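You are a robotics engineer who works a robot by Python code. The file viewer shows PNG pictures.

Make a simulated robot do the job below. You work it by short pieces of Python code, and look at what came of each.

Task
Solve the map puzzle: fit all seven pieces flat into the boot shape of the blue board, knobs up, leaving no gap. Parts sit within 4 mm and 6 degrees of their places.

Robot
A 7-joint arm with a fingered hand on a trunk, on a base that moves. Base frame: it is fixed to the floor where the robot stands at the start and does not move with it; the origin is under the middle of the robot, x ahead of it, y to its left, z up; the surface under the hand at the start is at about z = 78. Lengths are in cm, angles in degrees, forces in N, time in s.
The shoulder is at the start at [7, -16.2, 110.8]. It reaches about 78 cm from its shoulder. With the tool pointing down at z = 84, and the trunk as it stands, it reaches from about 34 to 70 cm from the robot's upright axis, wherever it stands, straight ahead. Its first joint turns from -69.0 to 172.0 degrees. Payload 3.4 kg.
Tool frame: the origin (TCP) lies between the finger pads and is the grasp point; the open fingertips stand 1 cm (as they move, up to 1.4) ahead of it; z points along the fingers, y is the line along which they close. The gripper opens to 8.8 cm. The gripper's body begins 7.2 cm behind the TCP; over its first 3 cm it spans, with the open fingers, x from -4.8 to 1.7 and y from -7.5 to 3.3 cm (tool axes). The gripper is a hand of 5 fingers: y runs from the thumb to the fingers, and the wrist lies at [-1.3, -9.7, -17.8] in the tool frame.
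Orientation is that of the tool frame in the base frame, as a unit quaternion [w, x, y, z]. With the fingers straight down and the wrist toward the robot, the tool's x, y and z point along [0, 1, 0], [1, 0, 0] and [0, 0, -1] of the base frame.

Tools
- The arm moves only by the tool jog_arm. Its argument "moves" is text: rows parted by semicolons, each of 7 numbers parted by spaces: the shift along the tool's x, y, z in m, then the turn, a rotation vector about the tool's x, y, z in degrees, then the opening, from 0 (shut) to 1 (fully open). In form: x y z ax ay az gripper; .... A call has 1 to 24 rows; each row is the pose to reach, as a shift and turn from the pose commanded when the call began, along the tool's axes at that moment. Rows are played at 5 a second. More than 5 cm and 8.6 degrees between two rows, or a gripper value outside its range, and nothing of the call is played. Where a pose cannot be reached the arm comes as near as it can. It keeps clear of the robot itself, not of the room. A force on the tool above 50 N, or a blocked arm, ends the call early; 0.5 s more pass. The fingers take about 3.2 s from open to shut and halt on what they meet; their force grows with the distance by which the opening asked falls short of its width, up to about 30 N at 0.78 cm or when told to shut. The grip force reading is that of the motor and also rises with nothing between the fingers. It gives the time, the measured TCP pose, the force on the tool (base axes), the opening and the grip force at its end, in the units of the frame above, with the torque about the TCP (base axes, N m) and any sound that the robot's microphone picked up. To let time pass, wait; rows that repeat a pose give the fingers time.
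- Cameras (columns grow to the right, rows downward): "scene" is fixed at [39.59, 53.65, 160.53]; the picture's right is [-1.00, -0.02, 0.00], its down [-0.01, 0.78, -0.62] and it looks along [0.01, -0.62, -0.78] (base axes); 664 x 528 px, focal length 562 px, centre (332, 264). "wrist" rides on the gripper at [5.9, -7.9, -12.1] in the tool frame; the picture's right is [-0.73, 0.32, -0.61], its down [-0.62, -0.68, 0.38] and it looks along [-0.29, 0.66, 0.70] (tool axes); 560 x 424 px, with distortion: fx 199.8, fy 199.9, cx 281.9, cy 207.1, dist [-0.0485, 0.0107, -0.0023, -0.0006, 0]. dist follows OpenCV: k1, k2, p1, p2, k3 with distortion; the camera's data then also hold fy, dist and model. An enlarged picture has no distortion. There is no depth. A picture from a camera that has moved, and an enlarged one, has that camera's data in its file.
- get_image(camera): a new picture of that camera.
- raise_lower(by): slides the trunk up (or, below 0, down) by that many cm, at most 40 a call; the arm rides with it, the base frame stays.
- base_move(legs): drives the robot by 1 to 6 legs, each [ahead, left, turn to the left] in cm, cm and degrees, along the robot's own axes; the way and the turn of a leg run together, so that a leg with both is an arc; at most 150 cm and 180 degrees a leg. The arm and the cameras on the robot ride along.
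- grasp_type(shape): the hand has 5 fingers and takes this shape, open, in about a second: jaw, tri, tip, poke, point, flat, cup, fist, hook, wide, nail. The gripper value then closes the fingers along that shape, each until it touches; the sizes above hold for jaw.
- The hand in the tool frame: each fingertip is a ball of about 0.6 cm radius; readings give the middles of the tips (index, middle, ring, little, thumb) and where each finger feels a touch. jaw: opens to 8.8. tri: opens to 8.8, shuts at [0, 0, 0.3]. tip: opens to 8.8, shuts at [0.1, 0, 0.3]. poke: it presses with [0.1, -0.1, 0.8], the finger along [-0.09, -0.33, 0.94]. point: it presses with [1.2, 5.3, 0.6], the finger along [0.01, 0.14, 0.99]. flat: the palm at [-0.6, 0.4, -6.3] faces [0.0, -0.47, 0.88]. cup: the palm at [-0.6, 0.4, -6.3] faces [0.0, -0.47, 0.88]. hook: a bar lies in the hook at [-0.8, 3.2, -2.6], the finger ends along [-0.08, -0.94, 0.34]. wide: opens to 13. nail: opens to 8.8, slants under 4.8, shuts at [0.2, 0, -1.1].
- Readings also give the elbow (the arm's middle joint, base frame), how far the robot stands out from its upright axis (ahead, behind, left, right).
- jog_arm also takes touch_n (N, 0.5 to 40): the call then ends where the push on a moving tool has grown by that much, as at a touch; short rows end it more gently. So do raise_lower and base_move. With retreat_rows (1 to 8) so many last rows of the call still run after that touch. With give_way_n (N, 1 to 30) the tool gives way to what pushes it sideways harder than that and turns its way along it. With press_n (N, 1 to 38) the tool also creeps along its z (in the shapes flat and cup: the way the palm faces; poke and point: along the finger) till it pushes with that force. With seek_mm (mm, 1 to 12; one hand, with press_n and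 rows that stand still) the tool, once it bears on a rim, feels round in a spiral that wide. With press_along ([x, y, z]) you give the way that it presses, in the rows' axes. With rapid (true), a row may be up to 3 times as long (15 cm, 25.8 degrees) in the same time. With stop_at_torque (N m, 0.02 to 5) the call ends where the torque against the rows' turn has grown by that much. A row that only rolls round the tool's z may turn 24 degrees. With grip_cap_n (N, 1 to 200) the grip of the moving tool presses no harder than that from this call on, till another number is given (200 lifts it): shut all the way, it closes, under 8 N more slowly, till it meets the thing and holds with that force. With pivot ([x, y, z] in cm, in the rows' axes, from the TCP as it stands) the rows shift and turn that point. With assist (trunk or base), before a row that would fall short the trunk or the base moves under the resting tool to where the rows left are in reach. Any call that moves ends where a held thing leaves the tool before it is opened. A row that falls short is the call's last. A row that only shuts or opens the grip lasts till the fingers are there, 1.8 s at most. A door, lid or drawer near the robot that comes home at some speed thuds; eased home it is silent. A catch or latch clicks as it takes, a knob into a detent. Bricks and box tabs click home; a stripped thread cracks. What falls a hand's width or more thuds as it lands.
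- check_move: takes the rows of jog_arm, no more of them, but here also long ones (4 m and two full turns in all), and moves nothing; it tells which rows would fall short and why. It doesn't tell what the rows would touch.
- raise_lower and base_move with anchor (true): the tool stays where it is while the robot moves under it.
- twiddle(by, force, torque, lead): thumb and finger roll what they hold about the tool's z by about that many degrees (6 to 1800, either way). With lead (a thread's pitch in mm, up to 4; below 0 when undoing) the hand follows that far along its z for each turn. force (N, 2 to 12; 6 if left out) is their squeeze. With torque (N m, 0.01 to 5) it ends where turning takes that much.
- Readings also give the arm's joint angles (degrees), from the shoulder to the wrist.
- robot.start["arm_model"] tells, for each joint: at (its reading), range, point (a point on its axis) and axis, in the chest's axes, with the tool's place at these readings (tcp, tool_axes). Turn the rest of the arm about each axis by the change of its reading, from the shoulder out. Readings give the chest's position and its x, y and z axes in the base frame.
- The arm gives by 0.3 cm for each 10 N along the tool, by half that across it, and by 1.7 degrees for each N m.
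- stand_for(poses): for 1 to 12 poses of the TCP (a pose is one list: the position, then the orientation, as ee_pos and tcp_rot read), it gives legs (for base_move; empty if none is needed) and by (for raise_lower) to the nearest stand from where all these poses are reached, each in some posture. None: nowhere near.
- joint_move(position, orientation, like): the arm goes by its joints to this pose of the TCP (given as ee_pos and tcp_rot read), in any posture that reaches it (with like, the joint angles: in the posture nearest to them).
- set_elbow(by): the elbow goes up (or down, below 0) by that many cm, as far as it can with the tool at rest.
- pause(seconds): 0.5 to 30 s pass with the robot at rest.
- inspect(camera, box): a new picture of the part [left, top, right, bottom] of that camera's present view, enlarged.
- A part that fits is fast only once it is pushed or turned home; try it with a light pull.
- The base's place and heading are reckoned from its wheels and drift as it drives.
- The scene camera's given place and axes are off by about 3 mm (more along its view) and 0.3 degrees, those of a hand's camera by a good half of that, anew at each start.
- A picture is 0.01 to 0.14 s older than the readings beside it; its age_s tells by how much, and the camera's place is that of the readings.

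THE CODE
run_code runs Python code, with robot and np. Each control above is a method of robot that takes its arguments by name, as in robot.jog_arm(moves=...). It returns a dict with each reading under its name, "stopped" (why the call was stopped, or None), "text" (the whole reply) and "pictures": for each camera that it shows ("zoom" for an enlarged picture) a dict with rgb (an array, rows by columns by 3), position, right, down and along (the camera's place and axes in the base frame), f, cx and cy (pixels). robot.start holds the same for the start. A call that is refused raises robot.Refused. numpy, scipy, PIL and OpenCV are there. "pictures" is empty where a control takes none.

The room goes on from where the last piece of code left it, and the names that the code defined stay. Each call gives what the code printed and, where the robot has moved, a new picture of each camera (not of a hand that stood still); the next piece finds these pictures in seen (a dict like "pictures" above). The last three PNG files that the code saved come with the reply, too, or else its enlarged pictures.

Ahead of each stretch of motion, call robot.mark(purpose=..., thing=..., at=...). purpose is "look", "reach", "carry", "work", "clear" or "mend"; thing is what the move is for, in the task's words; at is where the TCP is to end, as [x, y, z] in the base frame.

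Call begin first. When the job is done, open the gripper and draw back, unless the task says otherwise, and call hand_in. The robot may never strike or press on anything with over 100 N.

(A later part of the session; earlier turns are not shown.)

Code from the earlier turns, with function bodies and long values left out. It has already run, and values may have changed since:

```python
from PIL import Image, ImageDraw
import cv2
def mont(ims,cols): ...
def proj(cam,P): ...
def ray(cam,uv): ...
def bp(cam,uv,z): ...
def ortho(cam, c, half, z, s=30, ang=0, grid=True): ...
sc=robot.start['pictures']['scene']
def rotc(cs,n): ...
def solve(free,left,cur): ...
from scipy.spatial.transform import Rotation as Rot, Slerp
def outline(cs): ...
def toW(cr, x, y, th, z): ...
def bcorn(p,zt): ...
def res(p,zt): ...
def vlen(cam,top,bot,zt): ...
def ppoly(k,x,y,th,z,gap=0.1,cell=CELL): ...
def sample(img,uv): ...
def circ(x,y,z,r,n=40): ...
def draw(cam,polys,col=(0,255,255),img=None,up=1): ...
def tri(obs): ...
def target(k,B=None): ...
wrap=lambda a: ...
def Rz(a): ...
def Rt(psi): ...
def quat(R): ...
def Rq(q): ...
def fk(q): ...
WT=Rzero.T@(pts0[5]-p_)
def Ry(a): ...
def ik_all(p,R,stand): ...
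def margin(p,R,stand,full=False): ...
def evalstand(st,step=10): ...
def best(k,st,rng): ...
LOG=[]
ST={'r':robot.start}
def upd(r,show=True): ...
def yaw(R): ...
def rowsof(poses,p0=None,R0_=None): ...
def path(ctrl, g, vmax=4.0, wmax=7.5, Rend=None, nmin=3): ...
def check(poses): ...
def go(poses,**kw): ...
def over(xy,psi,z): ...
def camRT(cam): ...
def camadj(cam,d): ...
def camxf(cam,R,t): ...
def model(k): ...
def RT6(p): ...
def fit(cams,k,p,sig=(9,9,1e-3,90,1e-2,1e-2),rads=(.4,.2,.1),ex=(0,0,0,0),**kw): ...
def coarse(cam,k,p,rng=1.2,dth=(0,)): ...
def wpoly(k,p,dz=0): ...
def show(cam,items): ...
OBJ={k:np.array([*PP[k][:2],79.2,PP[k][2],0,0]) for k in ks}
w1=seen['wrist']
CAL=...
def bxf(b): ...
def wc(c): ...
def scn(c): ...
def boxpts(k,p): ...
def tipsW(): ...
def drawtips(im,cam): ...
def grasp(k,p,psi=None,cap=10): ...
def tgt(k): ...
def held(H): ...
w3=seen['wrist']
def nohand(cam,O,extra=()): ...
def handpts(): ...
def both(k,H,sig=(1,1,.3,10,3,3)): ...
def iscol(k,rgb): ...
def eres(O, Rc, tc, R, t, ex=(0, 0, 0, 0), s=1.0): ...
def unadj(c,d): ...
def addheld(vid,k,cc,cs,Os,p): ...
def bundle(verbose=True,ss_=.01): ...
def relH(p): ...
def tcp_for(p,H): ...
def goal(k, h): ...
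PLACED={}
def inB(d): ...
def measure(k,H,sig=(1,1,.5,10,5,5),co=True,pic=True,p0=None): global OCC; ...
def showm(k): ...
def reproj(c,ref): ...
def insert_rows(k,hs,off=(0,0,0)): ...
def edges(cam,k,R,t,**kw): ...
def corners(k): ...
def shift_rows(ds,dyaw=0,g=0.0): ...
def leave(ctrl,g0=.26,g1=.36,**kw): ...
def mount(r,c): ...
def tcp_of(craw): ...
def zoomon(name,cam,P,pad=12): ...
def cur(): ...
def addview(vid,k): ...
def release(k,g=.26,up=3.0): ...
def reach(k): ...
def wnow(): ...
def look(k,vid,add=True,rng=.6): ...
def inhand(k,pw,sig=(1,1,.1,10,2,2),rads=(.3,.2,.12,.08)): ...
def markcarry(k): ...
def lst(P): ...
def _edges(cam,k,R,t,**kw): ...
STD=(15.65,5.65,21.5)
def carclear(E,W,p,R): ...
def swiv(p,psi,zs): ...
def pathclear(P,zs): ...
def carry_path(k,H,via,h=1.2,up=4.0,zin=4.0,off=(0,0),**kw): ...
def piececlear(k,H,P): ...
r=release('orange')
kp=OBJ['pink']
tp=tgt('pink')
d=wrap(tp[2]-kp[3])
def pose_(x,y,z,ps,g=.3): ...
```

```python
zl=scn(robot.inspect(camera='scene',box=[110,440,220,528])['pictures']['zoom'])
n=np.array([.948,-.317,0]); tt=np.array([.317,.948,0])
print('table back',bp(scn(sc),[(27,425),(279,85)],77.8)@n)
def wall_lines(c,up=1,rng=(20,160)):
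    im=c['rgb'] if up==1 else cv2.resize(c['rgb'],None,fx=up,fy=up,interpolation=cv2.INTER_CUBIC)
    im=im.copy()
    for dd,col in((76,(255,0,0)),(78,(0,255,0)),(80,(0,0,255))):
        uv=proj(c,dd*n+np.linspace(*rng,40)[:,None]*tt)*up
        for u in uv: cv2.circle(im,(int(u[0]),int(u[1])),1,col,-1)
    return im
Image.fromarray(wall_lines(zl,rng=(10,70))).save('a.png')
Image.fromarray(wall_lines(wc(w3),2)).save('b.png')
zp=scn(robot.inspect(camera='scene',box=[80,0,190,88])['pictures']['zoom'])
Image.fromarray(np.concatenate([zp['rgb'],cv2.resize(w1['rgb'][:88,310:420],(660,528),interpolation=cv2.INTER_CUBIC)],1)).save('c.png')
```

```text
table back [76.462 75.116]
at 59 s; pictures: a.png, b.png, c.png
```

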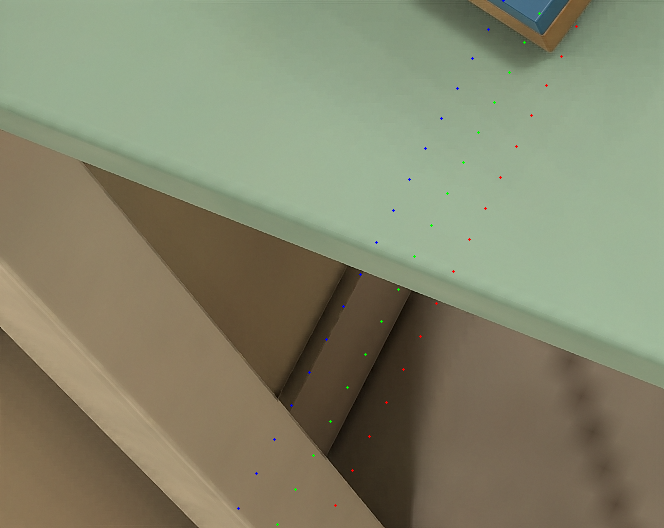

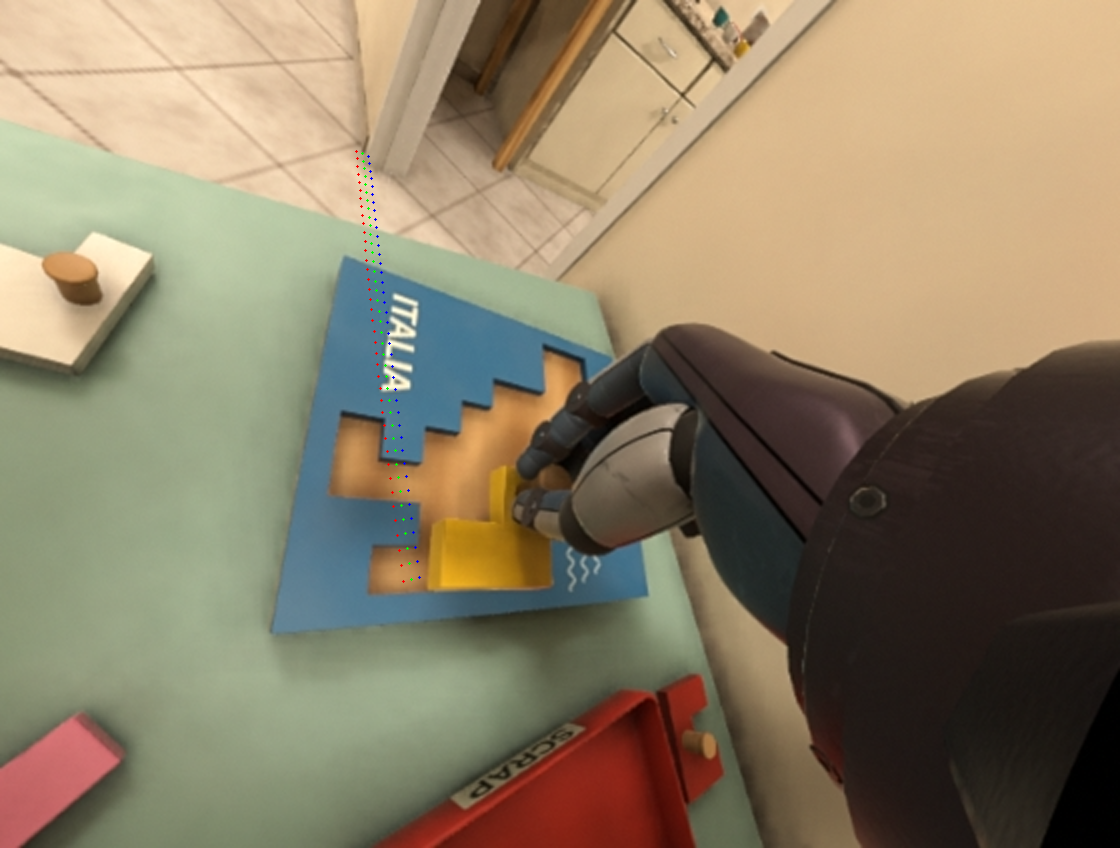

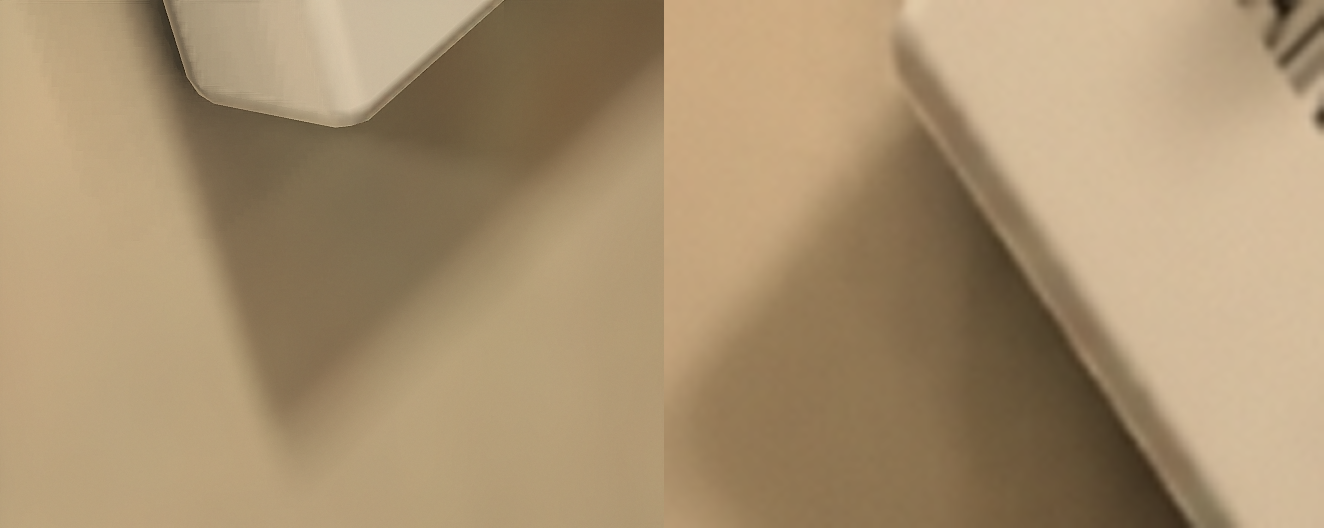

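```python
for L in LOG:
    if L['time'] in (44.2,47.0,32.8,26.0):
        R=Rq(L['tcp_rot']); Wp=np.array(L['ee_pos'])+R@WT; b=L['robot x, y, heading']
        print(L['time'],L['stands out'],(Rz(-b[2])@(Wp-[b[0],b[1],0])).round(1),(Rz(-b[2])@(np.array(L['elbow'])-[b[0],b[1],0])).round(1))
def Rl(ps,pit=0,rol=0): return Rt(ps)@Rot.from_euler('xy',[pit,rol],degrees=True).as_matrix()
def pose_(x,y,z,ps,pit=0,rol=0,g=.3): return (np.array([x,y,z]),Rl(ps,pit,rol),g)
for pit in(0,6):
  for dz in(0,6):
    for ps in(-45,-38,-32,-26,-20):
        P=[pose_(60,6,89,-20),pose_(*kp[:2],86+dz,max(ps,-15),pit),pose_(*kp[:2],83+dz,ps,pit),pose_(*kp[:2],80.4+dz,ps,pit),pose_(*kp[:2],83+dz,ps,pit),pose_(54,3,88+dz,ps+d/2,pit),pose_(*tp[:2],87+dz,ps+d,pit),pose_(*tp[:2],81.7+dz,ps+d,pit)]
        tx=robot.check_move(moves=rowsof(P))['text'].split('fingertips')[0]
        print(pit,dz,ps,'wrist n %.1f'%((P[-1][0]+P[-1][1]@WT)@n),tx[:100].replace('\n',' '))
```

```text
26.0 [43.5, 26.1, 26.1, 50.6] [ 32.  -36.2 101.8] [ 18.5 -43.7 122.9]
32.8 [44.2, 26.1, 26.1, 45.8] [ 33.  -21.  101.7] [ 25.8 -38.3 120.1]
44.2 [26.1, 26.1, 26.1, 55.3] [ -2.4 -49.3 102. ] [  7.9 -44.7 125.9]
47.0 [26.1, 26.1, 26.1, 54.8] [ -2.7 -49.   98.3] [  7.7 -42.8 121.9]
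0 0 -45 wrist n 68.0 would fall short: row 3, 4, 5 (row 3: the arm would meet the robot's body; short by 1.1 cm and 11.0 
0 0 -38 wrist n 69.1 would fall short: row 8 (row 8: the arm is stretched; short by 0.4 cm and 0.0 degrees; the last pose
0 0 -32 wrist n 69.9 would fall short: row 8 (row 8: the arm is stretched; short by 1.5 cm and 0.0 degrees; the last pose
0 0 -26 wrist n 70.6 would fall short: row 8 (row 8: the arm is stretched; short by 2.7 cm and 0.0 degrees; the last pose
0 0 -20 wrist n 71.3 would fall short: row 8 (row 8: the arm is stretched; short by 3.8 cm and 0.0 degrees; the last pose
0 6 -45 wrist n 68.0 would fall short: row 3, 4, 5, 6 (row 3: the arm would meet the robot's body; short by 2.2 cm and 22
0 6 -38 wrist n 69.1 would fall short: row 3, 4, 5, 6 (row 3: the arm would meet the robot's body; short by 1.9 cm and 15
0 6 -32 wrist n 69.9 would fall short: row 3, 4, 5 (row 3: the arm would meet the robot's body; short by 1.4 cm and 8.0 d
0 6 -26 wrist n 70.6 every row is in reach 
0 6 -20 wrist n 71.3 every row is in reach 
6 0 -45 wrist n 67.4 would fall short: row 3, 5 (row 3: the arm would meet the robot's body; short by 0.6 cm and 6.0 degr
6 0 -38 wrist n 68.2 every row is in reach 
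6 0 -32 wrist n 68.9 every row is in reach 
6 0 -26 wrist n 69.5 would fall short: row 8 (row 8: the arm is stretched; short by 1.0 cm and 0.0 degrees; the last pose
6 0 -20 wrist n 70.0 would fall short: row 8 (row 8: the arm is stretched; short by 2.1 cm and 0.0 degrees; the last pose
6 6 -45 wrist n 67.4 would fall short: row 3, 4, 5, 6 (row 3: the arm would meet the robot's body; short by 2.6 cm and 27
6 6 -38 wrist n 68.2 would fall short: row 3, 4, 5, 6 (row 3: the arm would meet the robot's body; short by 2.5 cm and 19
6 6 -32 wrist n 68.9 would fall short: row 3, 5 (row 3: the arm would meet the robot's body; short by 1.9 cm and 11.0 deg
6 6 -26 wrist n 69.5 every row is in reach 
6 6 -20 wrist n 70.0 every row is in reach
at 59 s; pictures: scene, wrist
```

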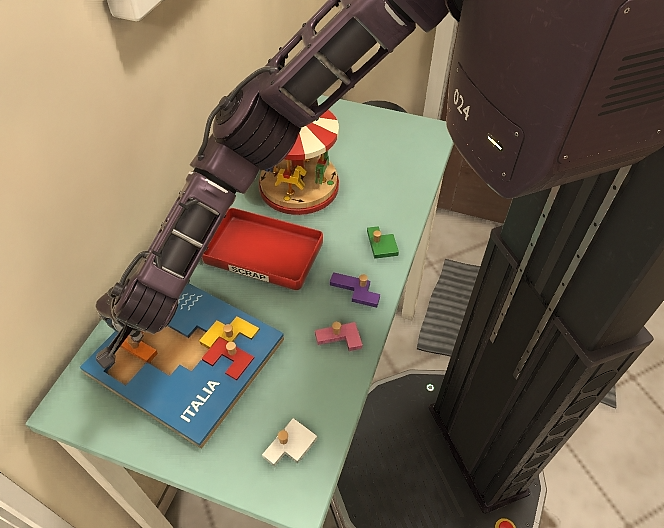

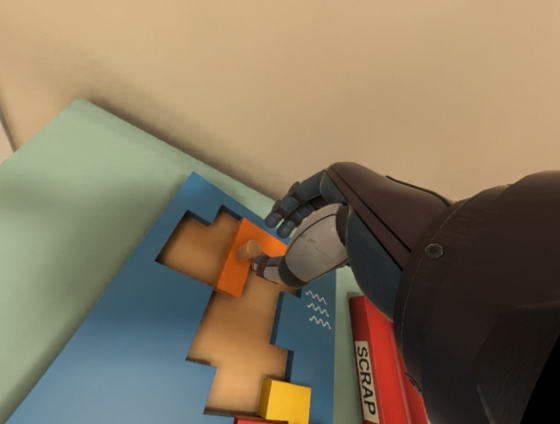

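```python
for mid in(-38,-32,-26,-20):
    P=path([(62,5.5,87.3,mid),over(kp+[2.5,.3,0,0,0,0],mid,85.5),over(kp,-38,83.2)],.32)
    tx=robot.check_move(moves=rowsof(P+[pose_(*over(kp,-38,80.4))]))['text']; print(mid,tx[:120])
    if 'every row' in tx: break
assert 'every row' in tx
lst(P)
reach('pink')
r=go(P)
OCC=[]
p,cc,O=look('pink','w9')
Image.fromarray(drawtips(show(cc,[('pink',p,O)]),cc)).resize((1120,840)).save('a.png')
def survey(names=None,pic=True):
    global OCC
    B=OBJ['board']; Rb,tb=RT6(B); OCC=[('hand',handpts())]+list(PLACED.items())
    cams=[scn(robot.inspect(camera='scene',box=[u-55,v-44,u+55,v+44])['pictures']['zoom']) for u,v in [(148,345),(212,345)]]
    ps,Osb,qs=fit(cams,'board',B,sig=(9,9,.001,9,.001,.001),rads=(.2,.1),ex=CAL['exb']); print('board',(ps-B)[[0,1,3]],qs)
    R1,t1=RT6(ps); cb=[camxf(c,Rb@R1.T,tb-Rb@R1.T@t1) for c in cams]; it=[]
    for k in (names or PLACED):
        g=goal(k,-.86); p_,Os,q=fit(cb,k,g,sig=(9,9,.001,9,.001,.001),rads=(.15,.1,.08),ex=CAL['ex'],bottom=False)
        print(k,inB(p_[:3]-g[:3])[:2],'yaw %.2f'%wrap(p_[3]-g[3]),q); PLACED[k]=p_; it.append((k,p_,Os))
    if pic: Image.fromarray(mont([show(c,[(k,p_,Os[i]) for k,p_,Os in it]) for i,c in enumerate(cb)]+[c['rgb'] for c in cb],2)).save('b.png')
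survey()
```

```text
-38 would fall short: row 8, 9, 10, 11, 12 (row 8: the arm would meet the robot's body; short by 2.0 cm and 0.0 degrees; ano
-32 would fall short: row 11 (row 11: the arm would meet the robot's body; short by 0.6 cm and 1.0 degrees; another posture 
-26 would fall short: row 11 (row 11: the arm would meet the robot's body; short by 0.8 cm and 2.0 degrees; another posture 
-20 every row is in reach
fingertips at the last pose, as now bent (base frame): [[41.6, 2.6, 80.0], [40.6, 1.6, 80.0], [38.
[[71.7, 6.8, 85.1, -36], [69.4, 6.5, 85.5, -33], [65.8, 6.0, 86.1, -28], [62.2, 5.6, 86.5, -24], [58.5, 5.1, 86.6, -22], [54.9, 4.7, 86.6, -20], [51.3, 4.3, 86.3, -20], [47.7, 3.9, 85.9, -21], [44.1, 3.5, 85.1, -25], [41.2, 3.2, 84.1, -31], [40.2, 3.1, 83.5, -36], [39.8, 3.1, 83.2, -38]]
t 63.6 stop None pos [39.96  3.26 83.25] ypr [-37.18  -0.05   0.1 ] F [1.  0.1 0.6] w 2.89 gf 0.1
  q [-27.4   5.  -31.2 103.7 -47.9 -80.8  98.2] elbow [ 16.95 -11.91 109.23] chest [ 15.55   5.7  137.82]
w9 pink [40.205  3.018 79.065 14.468 -0.011 -0.011] [ 0.199 -0.057  0.084 -0.017 -0.011 -0.011] (81, 0.11)
board [-0.025 -0.003 -0.017] (258, 0.33)
yellow [ 0.029 -0.06 ] yaw 0.02 (81, 0.14)
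red [-0.039 -0.033] yaw -0.62 (88, 0.19)
orange [-0.023 -0.027] yaw -0.23 (95, 0.15)
at 64 s; pictures: scene, wrist, a.png, b.png
```

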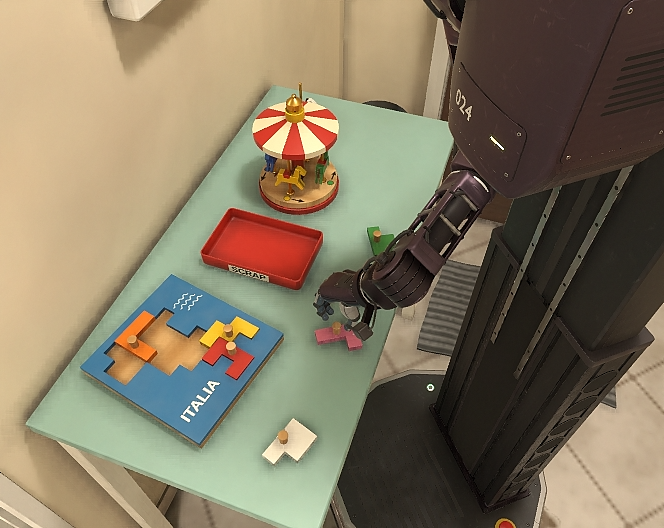

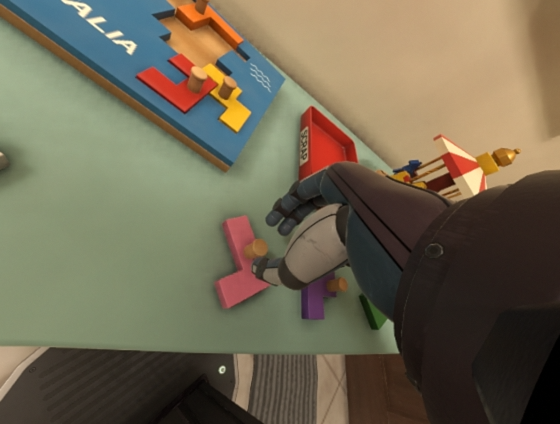

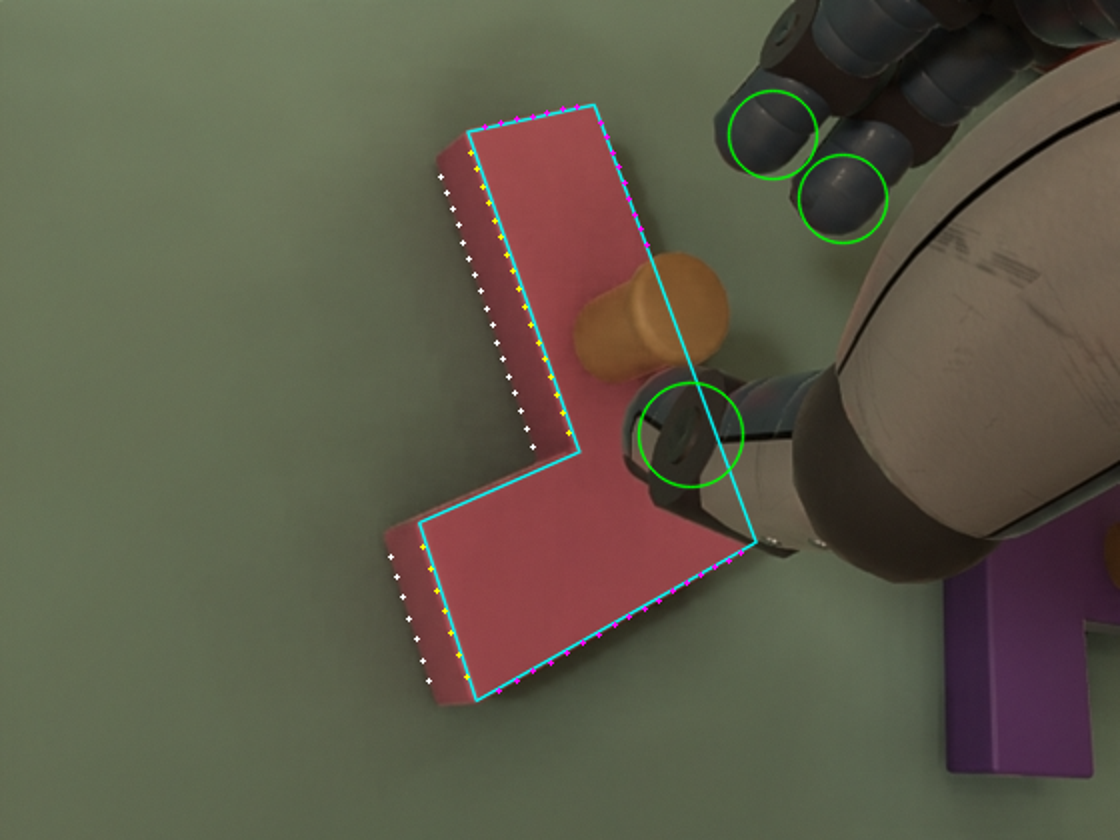

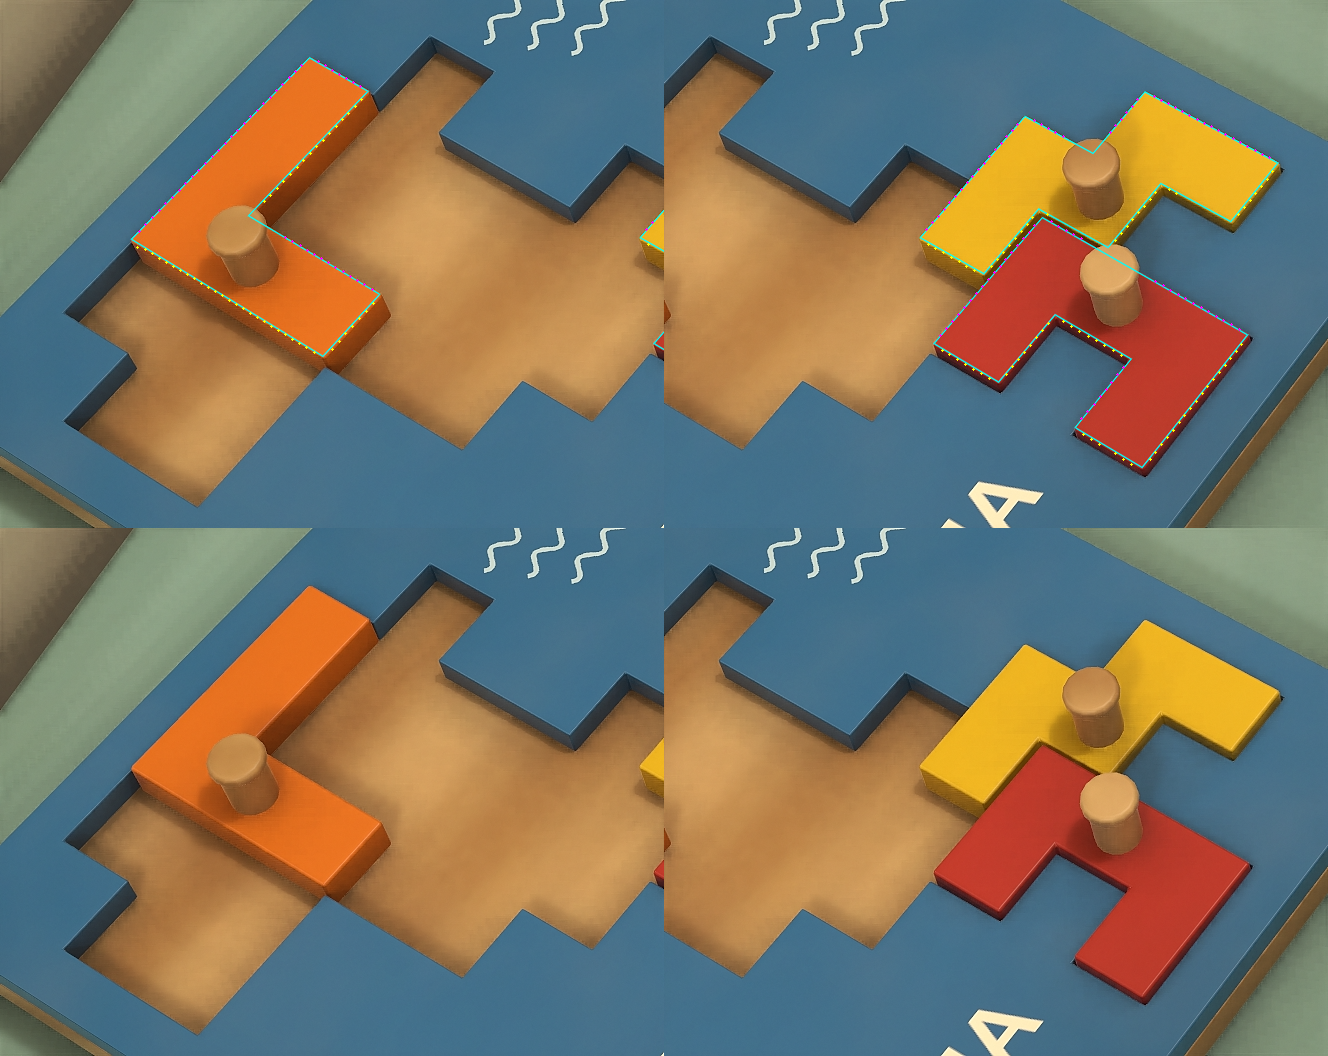

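```python
print(cur()[0],over(p,-37,0))
r=grasp('pink',p,psi=-36.8)
p3,H=inhand('pink',p)
P=carry_path('pink',H,[(44,3,87,.25),(54,3,89.5,.6)],h=7.3,up=2.5,zin=.3,off=(-.02,.25),vmax=3.5,wmax=7.8); print(len(P))
if len(P)<=24: check(P)
lst(P); piececlear('pink',H,P); print([round(float((a+b@WT)@n),1) for a,b,_ in P])
```

```text
[39.968  3.241 83.24 ] [np.float64(40.009309702631114), np.float64(2.9899620427434246), np.float64(0.0), -37]
t 66.3 stop None pos [40.    2.96 80.44] ypr [-36.87   0.1    0.05] F [-0.3  0.5 -0.4] w 0.56 gf 7.2
  q [-25.9   4.8 -30.4  96.7 -47.6 -76.3 101.6] elbow [ 17.75 -12.15 108.84] chest [ 15.54   5.69 137.82]
[ 0.81  1.05  0.35 -0.76  0.59  0.3   0.05 -0.94  0.18]
{'mean force': [0.13, 0.14, -0.08], 'touch': [[0.63, 0.73, 0.38], [-0.42, 0.41, 0.27], None, None, [0.01, -0.49, 0.2]], "joints allow a turn about the tool's z of": [0.0, -170.0]}
inhand pink [40.438  3.165 79.103 15.831  0.793  1.152] (80, 0.2) rel [0.33  0.215 1.288] [52.797  0.708  1.098]
20
20 rows: every row is in reach
fingertips at the last pose, as now bent (base frame): [[68.0, 5.1, 89.6], [69.6, 4.9, 89.6], [71.0, 3.8, 94.9], [72.0, 3.8, 95.4], [69.0, 3.3, 89.7]]
[[40.2, 3.0, 81.5, -36], [40.7, 3.0, 83.2, -31], [41.6, 3.0, 84.5, -24], [42.5, 3.0, 85.4, -16], [43.6, 3.0, 86.2, -9], [44.9, 3.0, 86.9, -1], [46.3, 3.0, 87.4, 7], [47.8, 3.0, 87.9, 14], [49.3, 3.0, 88.3, 22], [51.0, 3.0, 88.7, 29], [52.8, 3.1, 89.0, 37], [54.6, 3.2, 89.3, 44], [56.5, 3.3, 89.5, 52], [58.5, 3.4, 89.7, 60], [60.6, 3.6, 89.8, 67], [62.7, 3.7, 89.9, 75], [64.8, 3.9, 89.9, 82], [66.9, 4.1, 90.0, 90], [68.3, 4.2, 90.0, 95], [69.0, 4.3, 89.8, 97]]
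carousel, low z, wall [(27.5, 79.0, 35.1), (27.0, 80.6, 34.7), (26.4, 81.9, 34.1), (25.8, 82.9, 33.5), (25.3, 83.7, 32.9), (24.9, 84.3, 32.1), (24.6, 84.9, 31.2), (24.4, 85.4, 30.3), (24.4, 85.8, 28.9), (24.7, 86.2, 27.0), (24.7, 86.5, 24.9), (24.5, 86.8, 22.9), (24.5, 87.0, 20.8), (24.9, 87.1, 18.7), (25.5, 87.3, 16.6), (26.5, 87.4, 14.6), (27.7, 87.5, 12.5), (29.2, 87.5, 10.6), (30.3, 87.5, 9.3), (30.8, 87.4, 8.6)]
[27.5, 27.9, 28.7, 29.7, 31.0, 32.7, 34.6, 36.7, 39.1, 41.7, 44.5, 47.4, 50.4, 53.5, 56.8, 60.0, 63.3, 66.5, 68.6, 69.6]
at 66 s; pictures: scene, wrist, a.png
```

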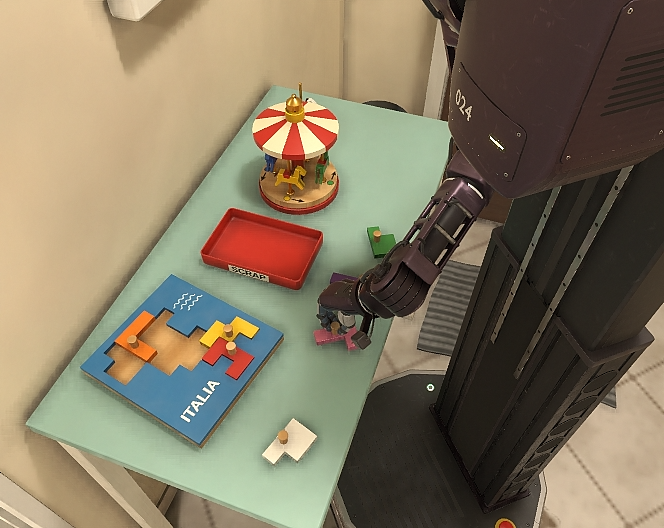

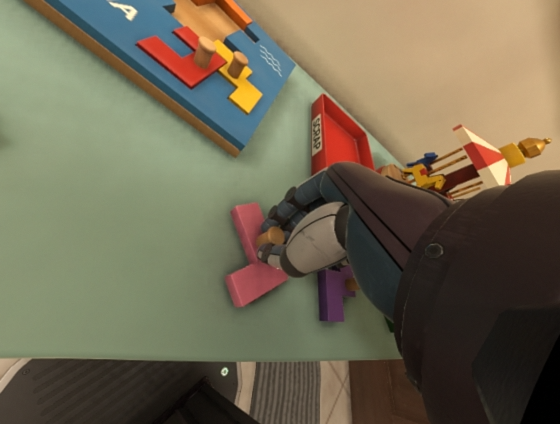

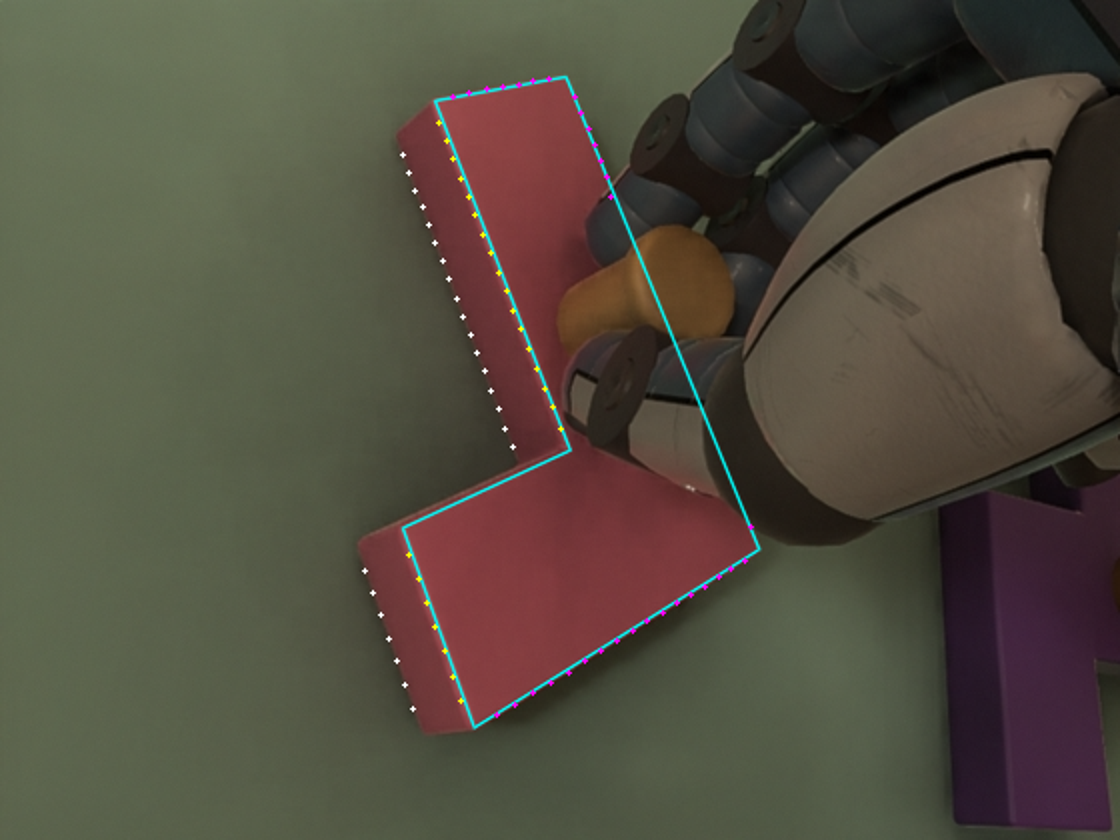

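```python
markcarry('pink')
r=go(P); print(np.array(r['fingertips'])[[0,1,4]].ravel(),r.get('touch'))
assert r['stopped'] is None and np.linalg.norm(np.array(r['ee_pos'])-P[-1][0])<.6
r=upd(robot.raise_lower(by=-6))
p,H=measure('pink',H,pic=False); showm('pink'); print(corners('pink').round(2).T)
```

```text
t 71.8 stop None pos [68.82  4.08 89.86] ypr [97.   -1.13 -0.3 ] F [ 0.4 -0.9  0.4] w 0.46 gf 7.1
  q [ 44.6  41.4 -70.6  57.4 111.6 -50.  -85.5] elbow [ 51.32 -17.16 120.65] chest [ 15.72   5.74 137.95]
[ 0.78  0.91  0.26 -0.76  0.59  0.3   0.05 -0.94  0.18] [[0.55, 0.63, 0.34], [-0.39, 0.31, 0.36], None, None, [0.11, -0.54, 0.2]]
t 73.2 stop None pos [68.93  4.19 83.97] ypr [97.22 -1.14 -0.07] F [-0.6 -0.3 -0.1] w 0.45 gf 7.0
  q [ 44.8  41.3 -71.2  57.3 112.  -49.8 -85.6] elbow [ 51.99 -16.93 114.98] chest [ 15.68   5.7  131.86]
board w [-0.107 -0.141  0.103 -0.044 -0.01   0.012] (134, 0.16) s [-0.022  0.004  0.031] (154, 0.21)
pink err in board axes [-0.029  0.152  1.325] yaw 4.20 tilt -1.84 0.79 (154, 0.28) [81, 73]
  rel [0.371 0.151 1.328] [57.072 -1.398  1.836]
[[ 0.03 -0.14 -0.16  0.18  0.19  0.01]
 [-0.12 -0.13  0.39  0.4   0.24  0.23]
 [ 1.45  1.42  1.2   1.26  1.33  1.3 ]]
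at 73 s; pictures: scene, wrist, a.png, b.png
```

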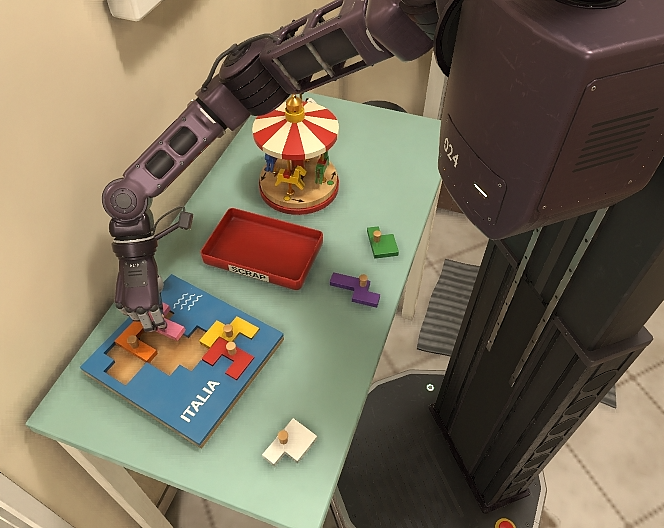

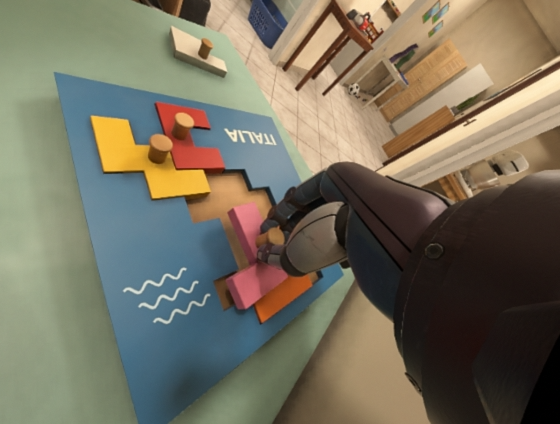

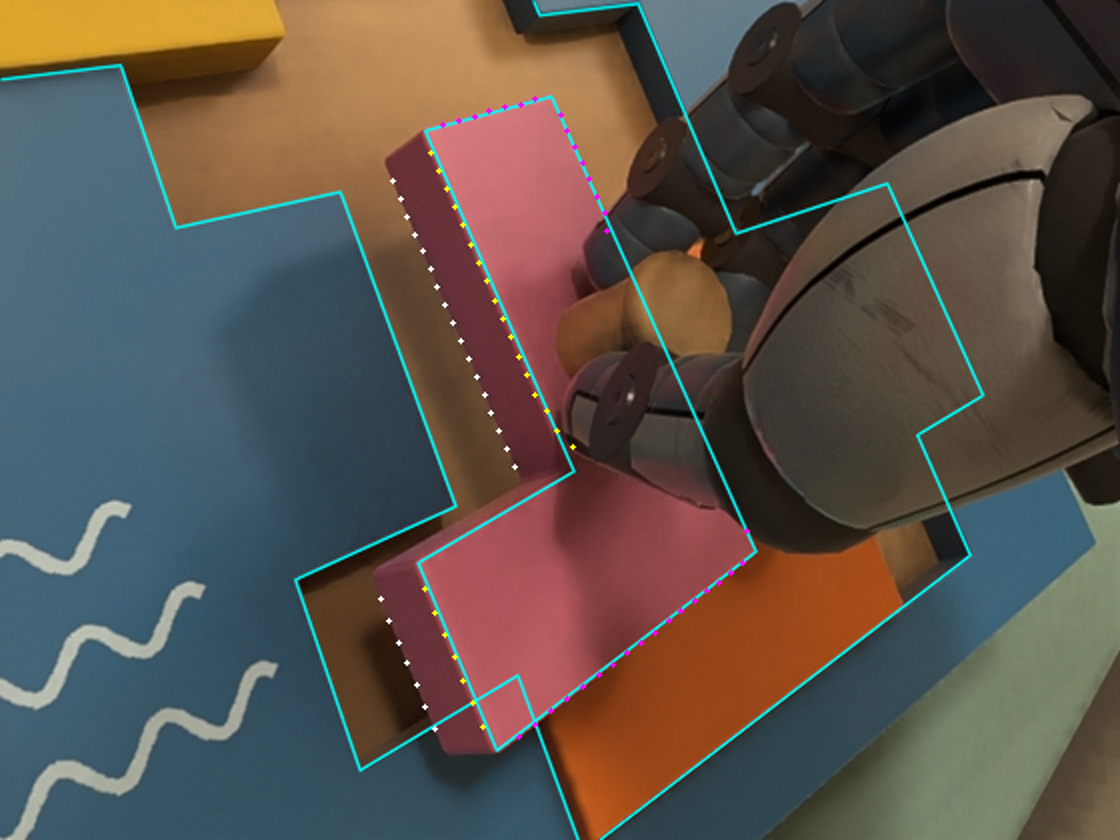

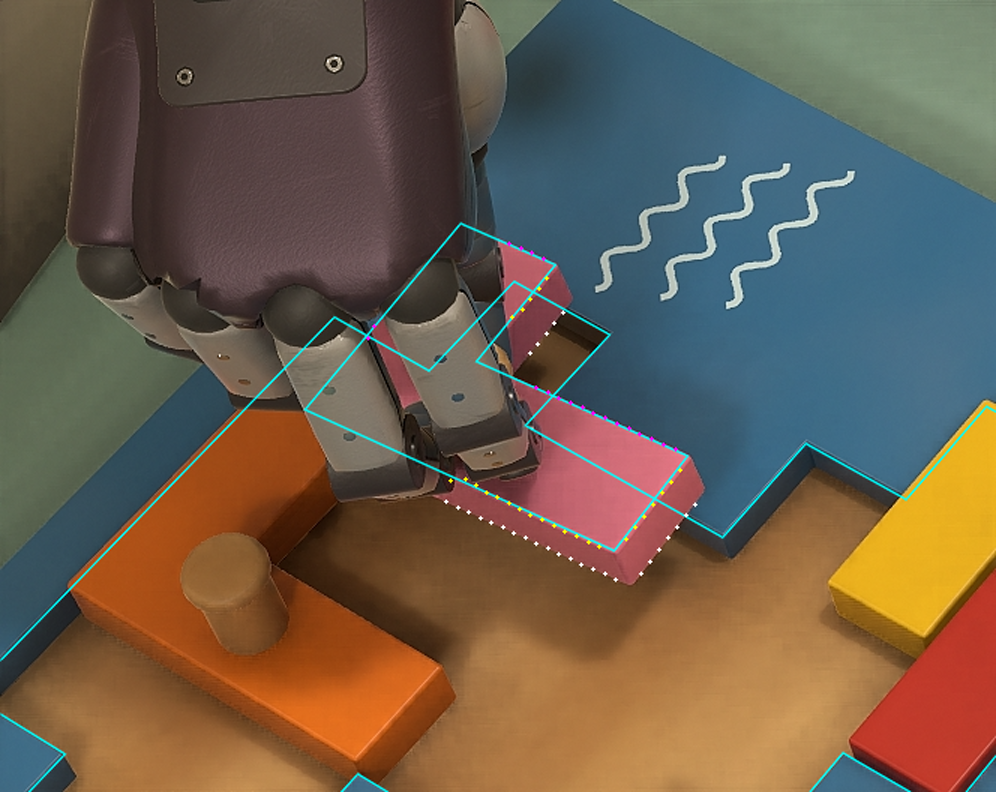

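```python
P=insert_rows('pink',[.85,.52,.48,.48],off=(0,.15,0)); print([round(float((a+b@WT)@n),1) for a,b,_ in P])
r=go(P); print(np.array(r['fingertips'])[[0,1,4]].ravel())
p,H=measure('pink',ST['m']['H'],pic=False); showm('pink'); print(corners('pink').round(2).T)
```

```text
[68.2, 68.2, 68.2, 68.2]
t 74.0 stop None pos [68.69  4.27 83.1 ] ypr [93.11 -0.87 -1.86] F [-0.3  0.3  0.5] w 0.45 gf 6.3
  q [ 42.7  42.5 -71.2  60.4 110.3 -43.7 -82. ] elbow [ 50.9  -17.77 114.36] chest [ 15.7    5.7  131.86]
[ 0.78  0.91  0.26 -0.75  0.61  0.32  0.05 -0.94  0.18]
board w [-0.104 -0.015  0.148  0.143  0.269 -0.018] (277, 0.37) s [-0.024  0.005  0.028] (157, 0.2)
pink err in board axes [-0.088  0.139  0.413] yaw 0.14 tilt -0.38 0.09 (156, 0.29) [81, 75]
  rel [0.383 0.131 1.293] [57.167 -1.806  2.112]
[[-0.09 -0.1  -0.1  -0.09 -0.09 -0.09]
 [ 0.13  0.13  0.15  0.15  0.14  0.14]
 [ 0.44  0.43  0.39  0.4   0.41  0.41]]
at 74 s; pictures: scene, wrist, a.png, b.png
```

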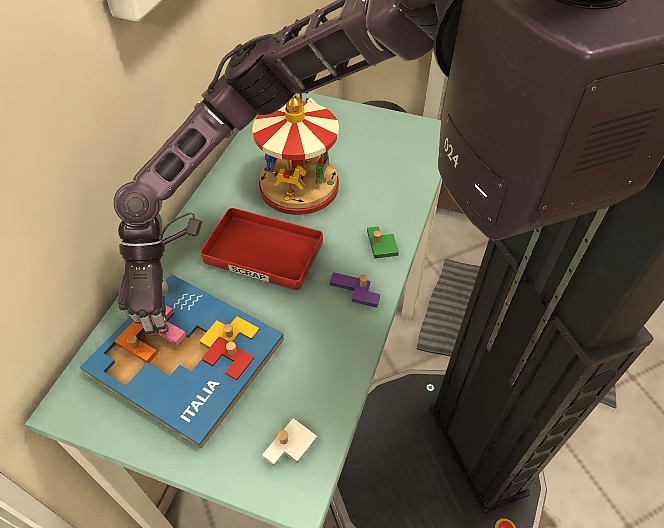

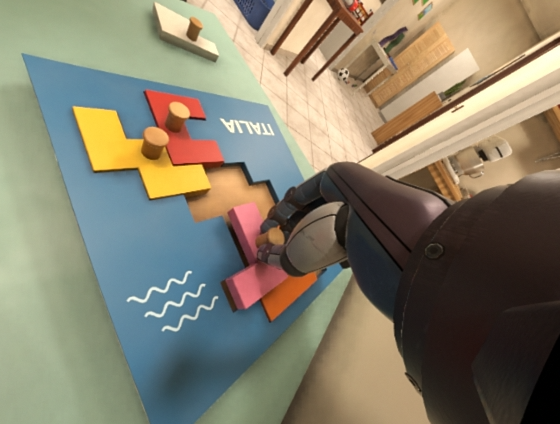

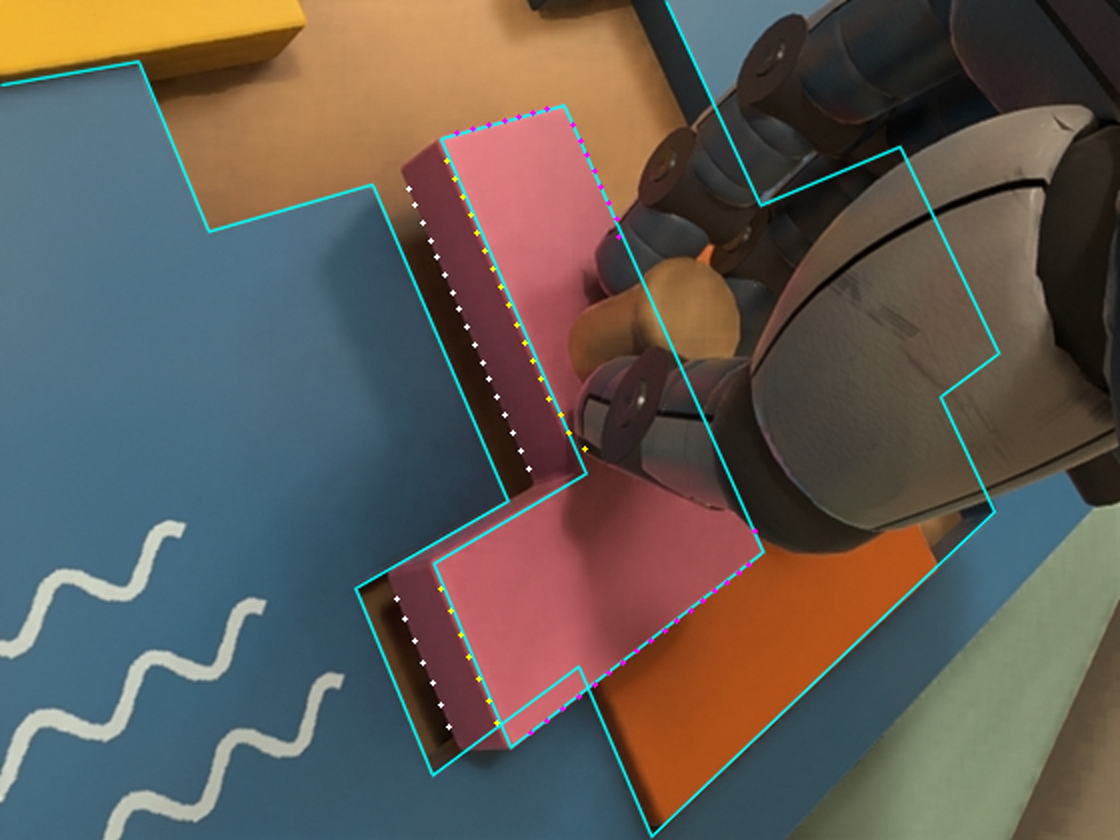

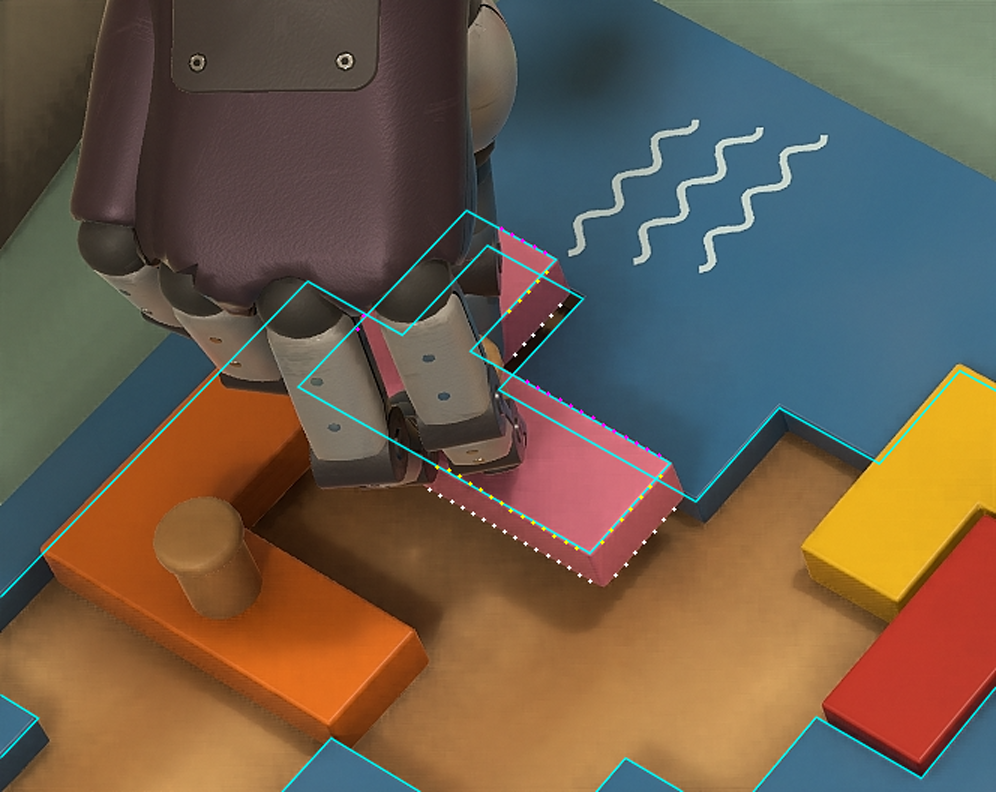

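```python
P=insert_rows('pink',[.36,.25,.1,-.05,-.2,-.4],off=(0,.14,0))+insert_rows('pink',[-.6],off=(0,.05,0))+insert_rows('pink',[-.72,-.86,-.92],off=(0,-.03,0))
r=go(P,touch_n=5); print(r.get('touch'))
p,H=measure('pink',ST['m']['H'],pic=False); showm('pink'); print(corners('pink').round(2).T)
```

```text
t 76.2 stop None pos [68.76  4.1  81.75] ypr [93.12 -1.08 -2.44] F [0.4 0.2 0.9] w 0.45 gf 7.5
  q [ 41.4  40.7 -70.   56.9 111.1 -43.6 -85.4] elbow [ 50.54 -17.09 113.74] chest [ 15.66   5.67 131.87]
[[0.61, 0.64, 0.34], [-0.42, 0.31, 0.3], None, None, [0.1, -0.53, 0.16]]
board w [-0.025  0.067  0.028  0.005  0.005 -0.001] (41, 0.08) s [-0.025  0.006  0.024] (168, 0.2)
pink err in board axes [-0.023 -0.015 -0.839] yaw 0.01 tilt -0.03 -0.09 (122, 0.29) [56, 66]
  rel [0.391 0.128 1.291] [56.87  -1.53   2.128]
[[-0.02 -0.02 -0.02 -0.02 -0.02 -0.02]
 [-0.01 -0.01 -0.01 -0.01 -0.01 -0.01]
 [-0.84 -0.84 -0.84 -0.85 -0.85 -0.84]]
at 76 s; pictures: scene, wrist, a.png, b.png
```

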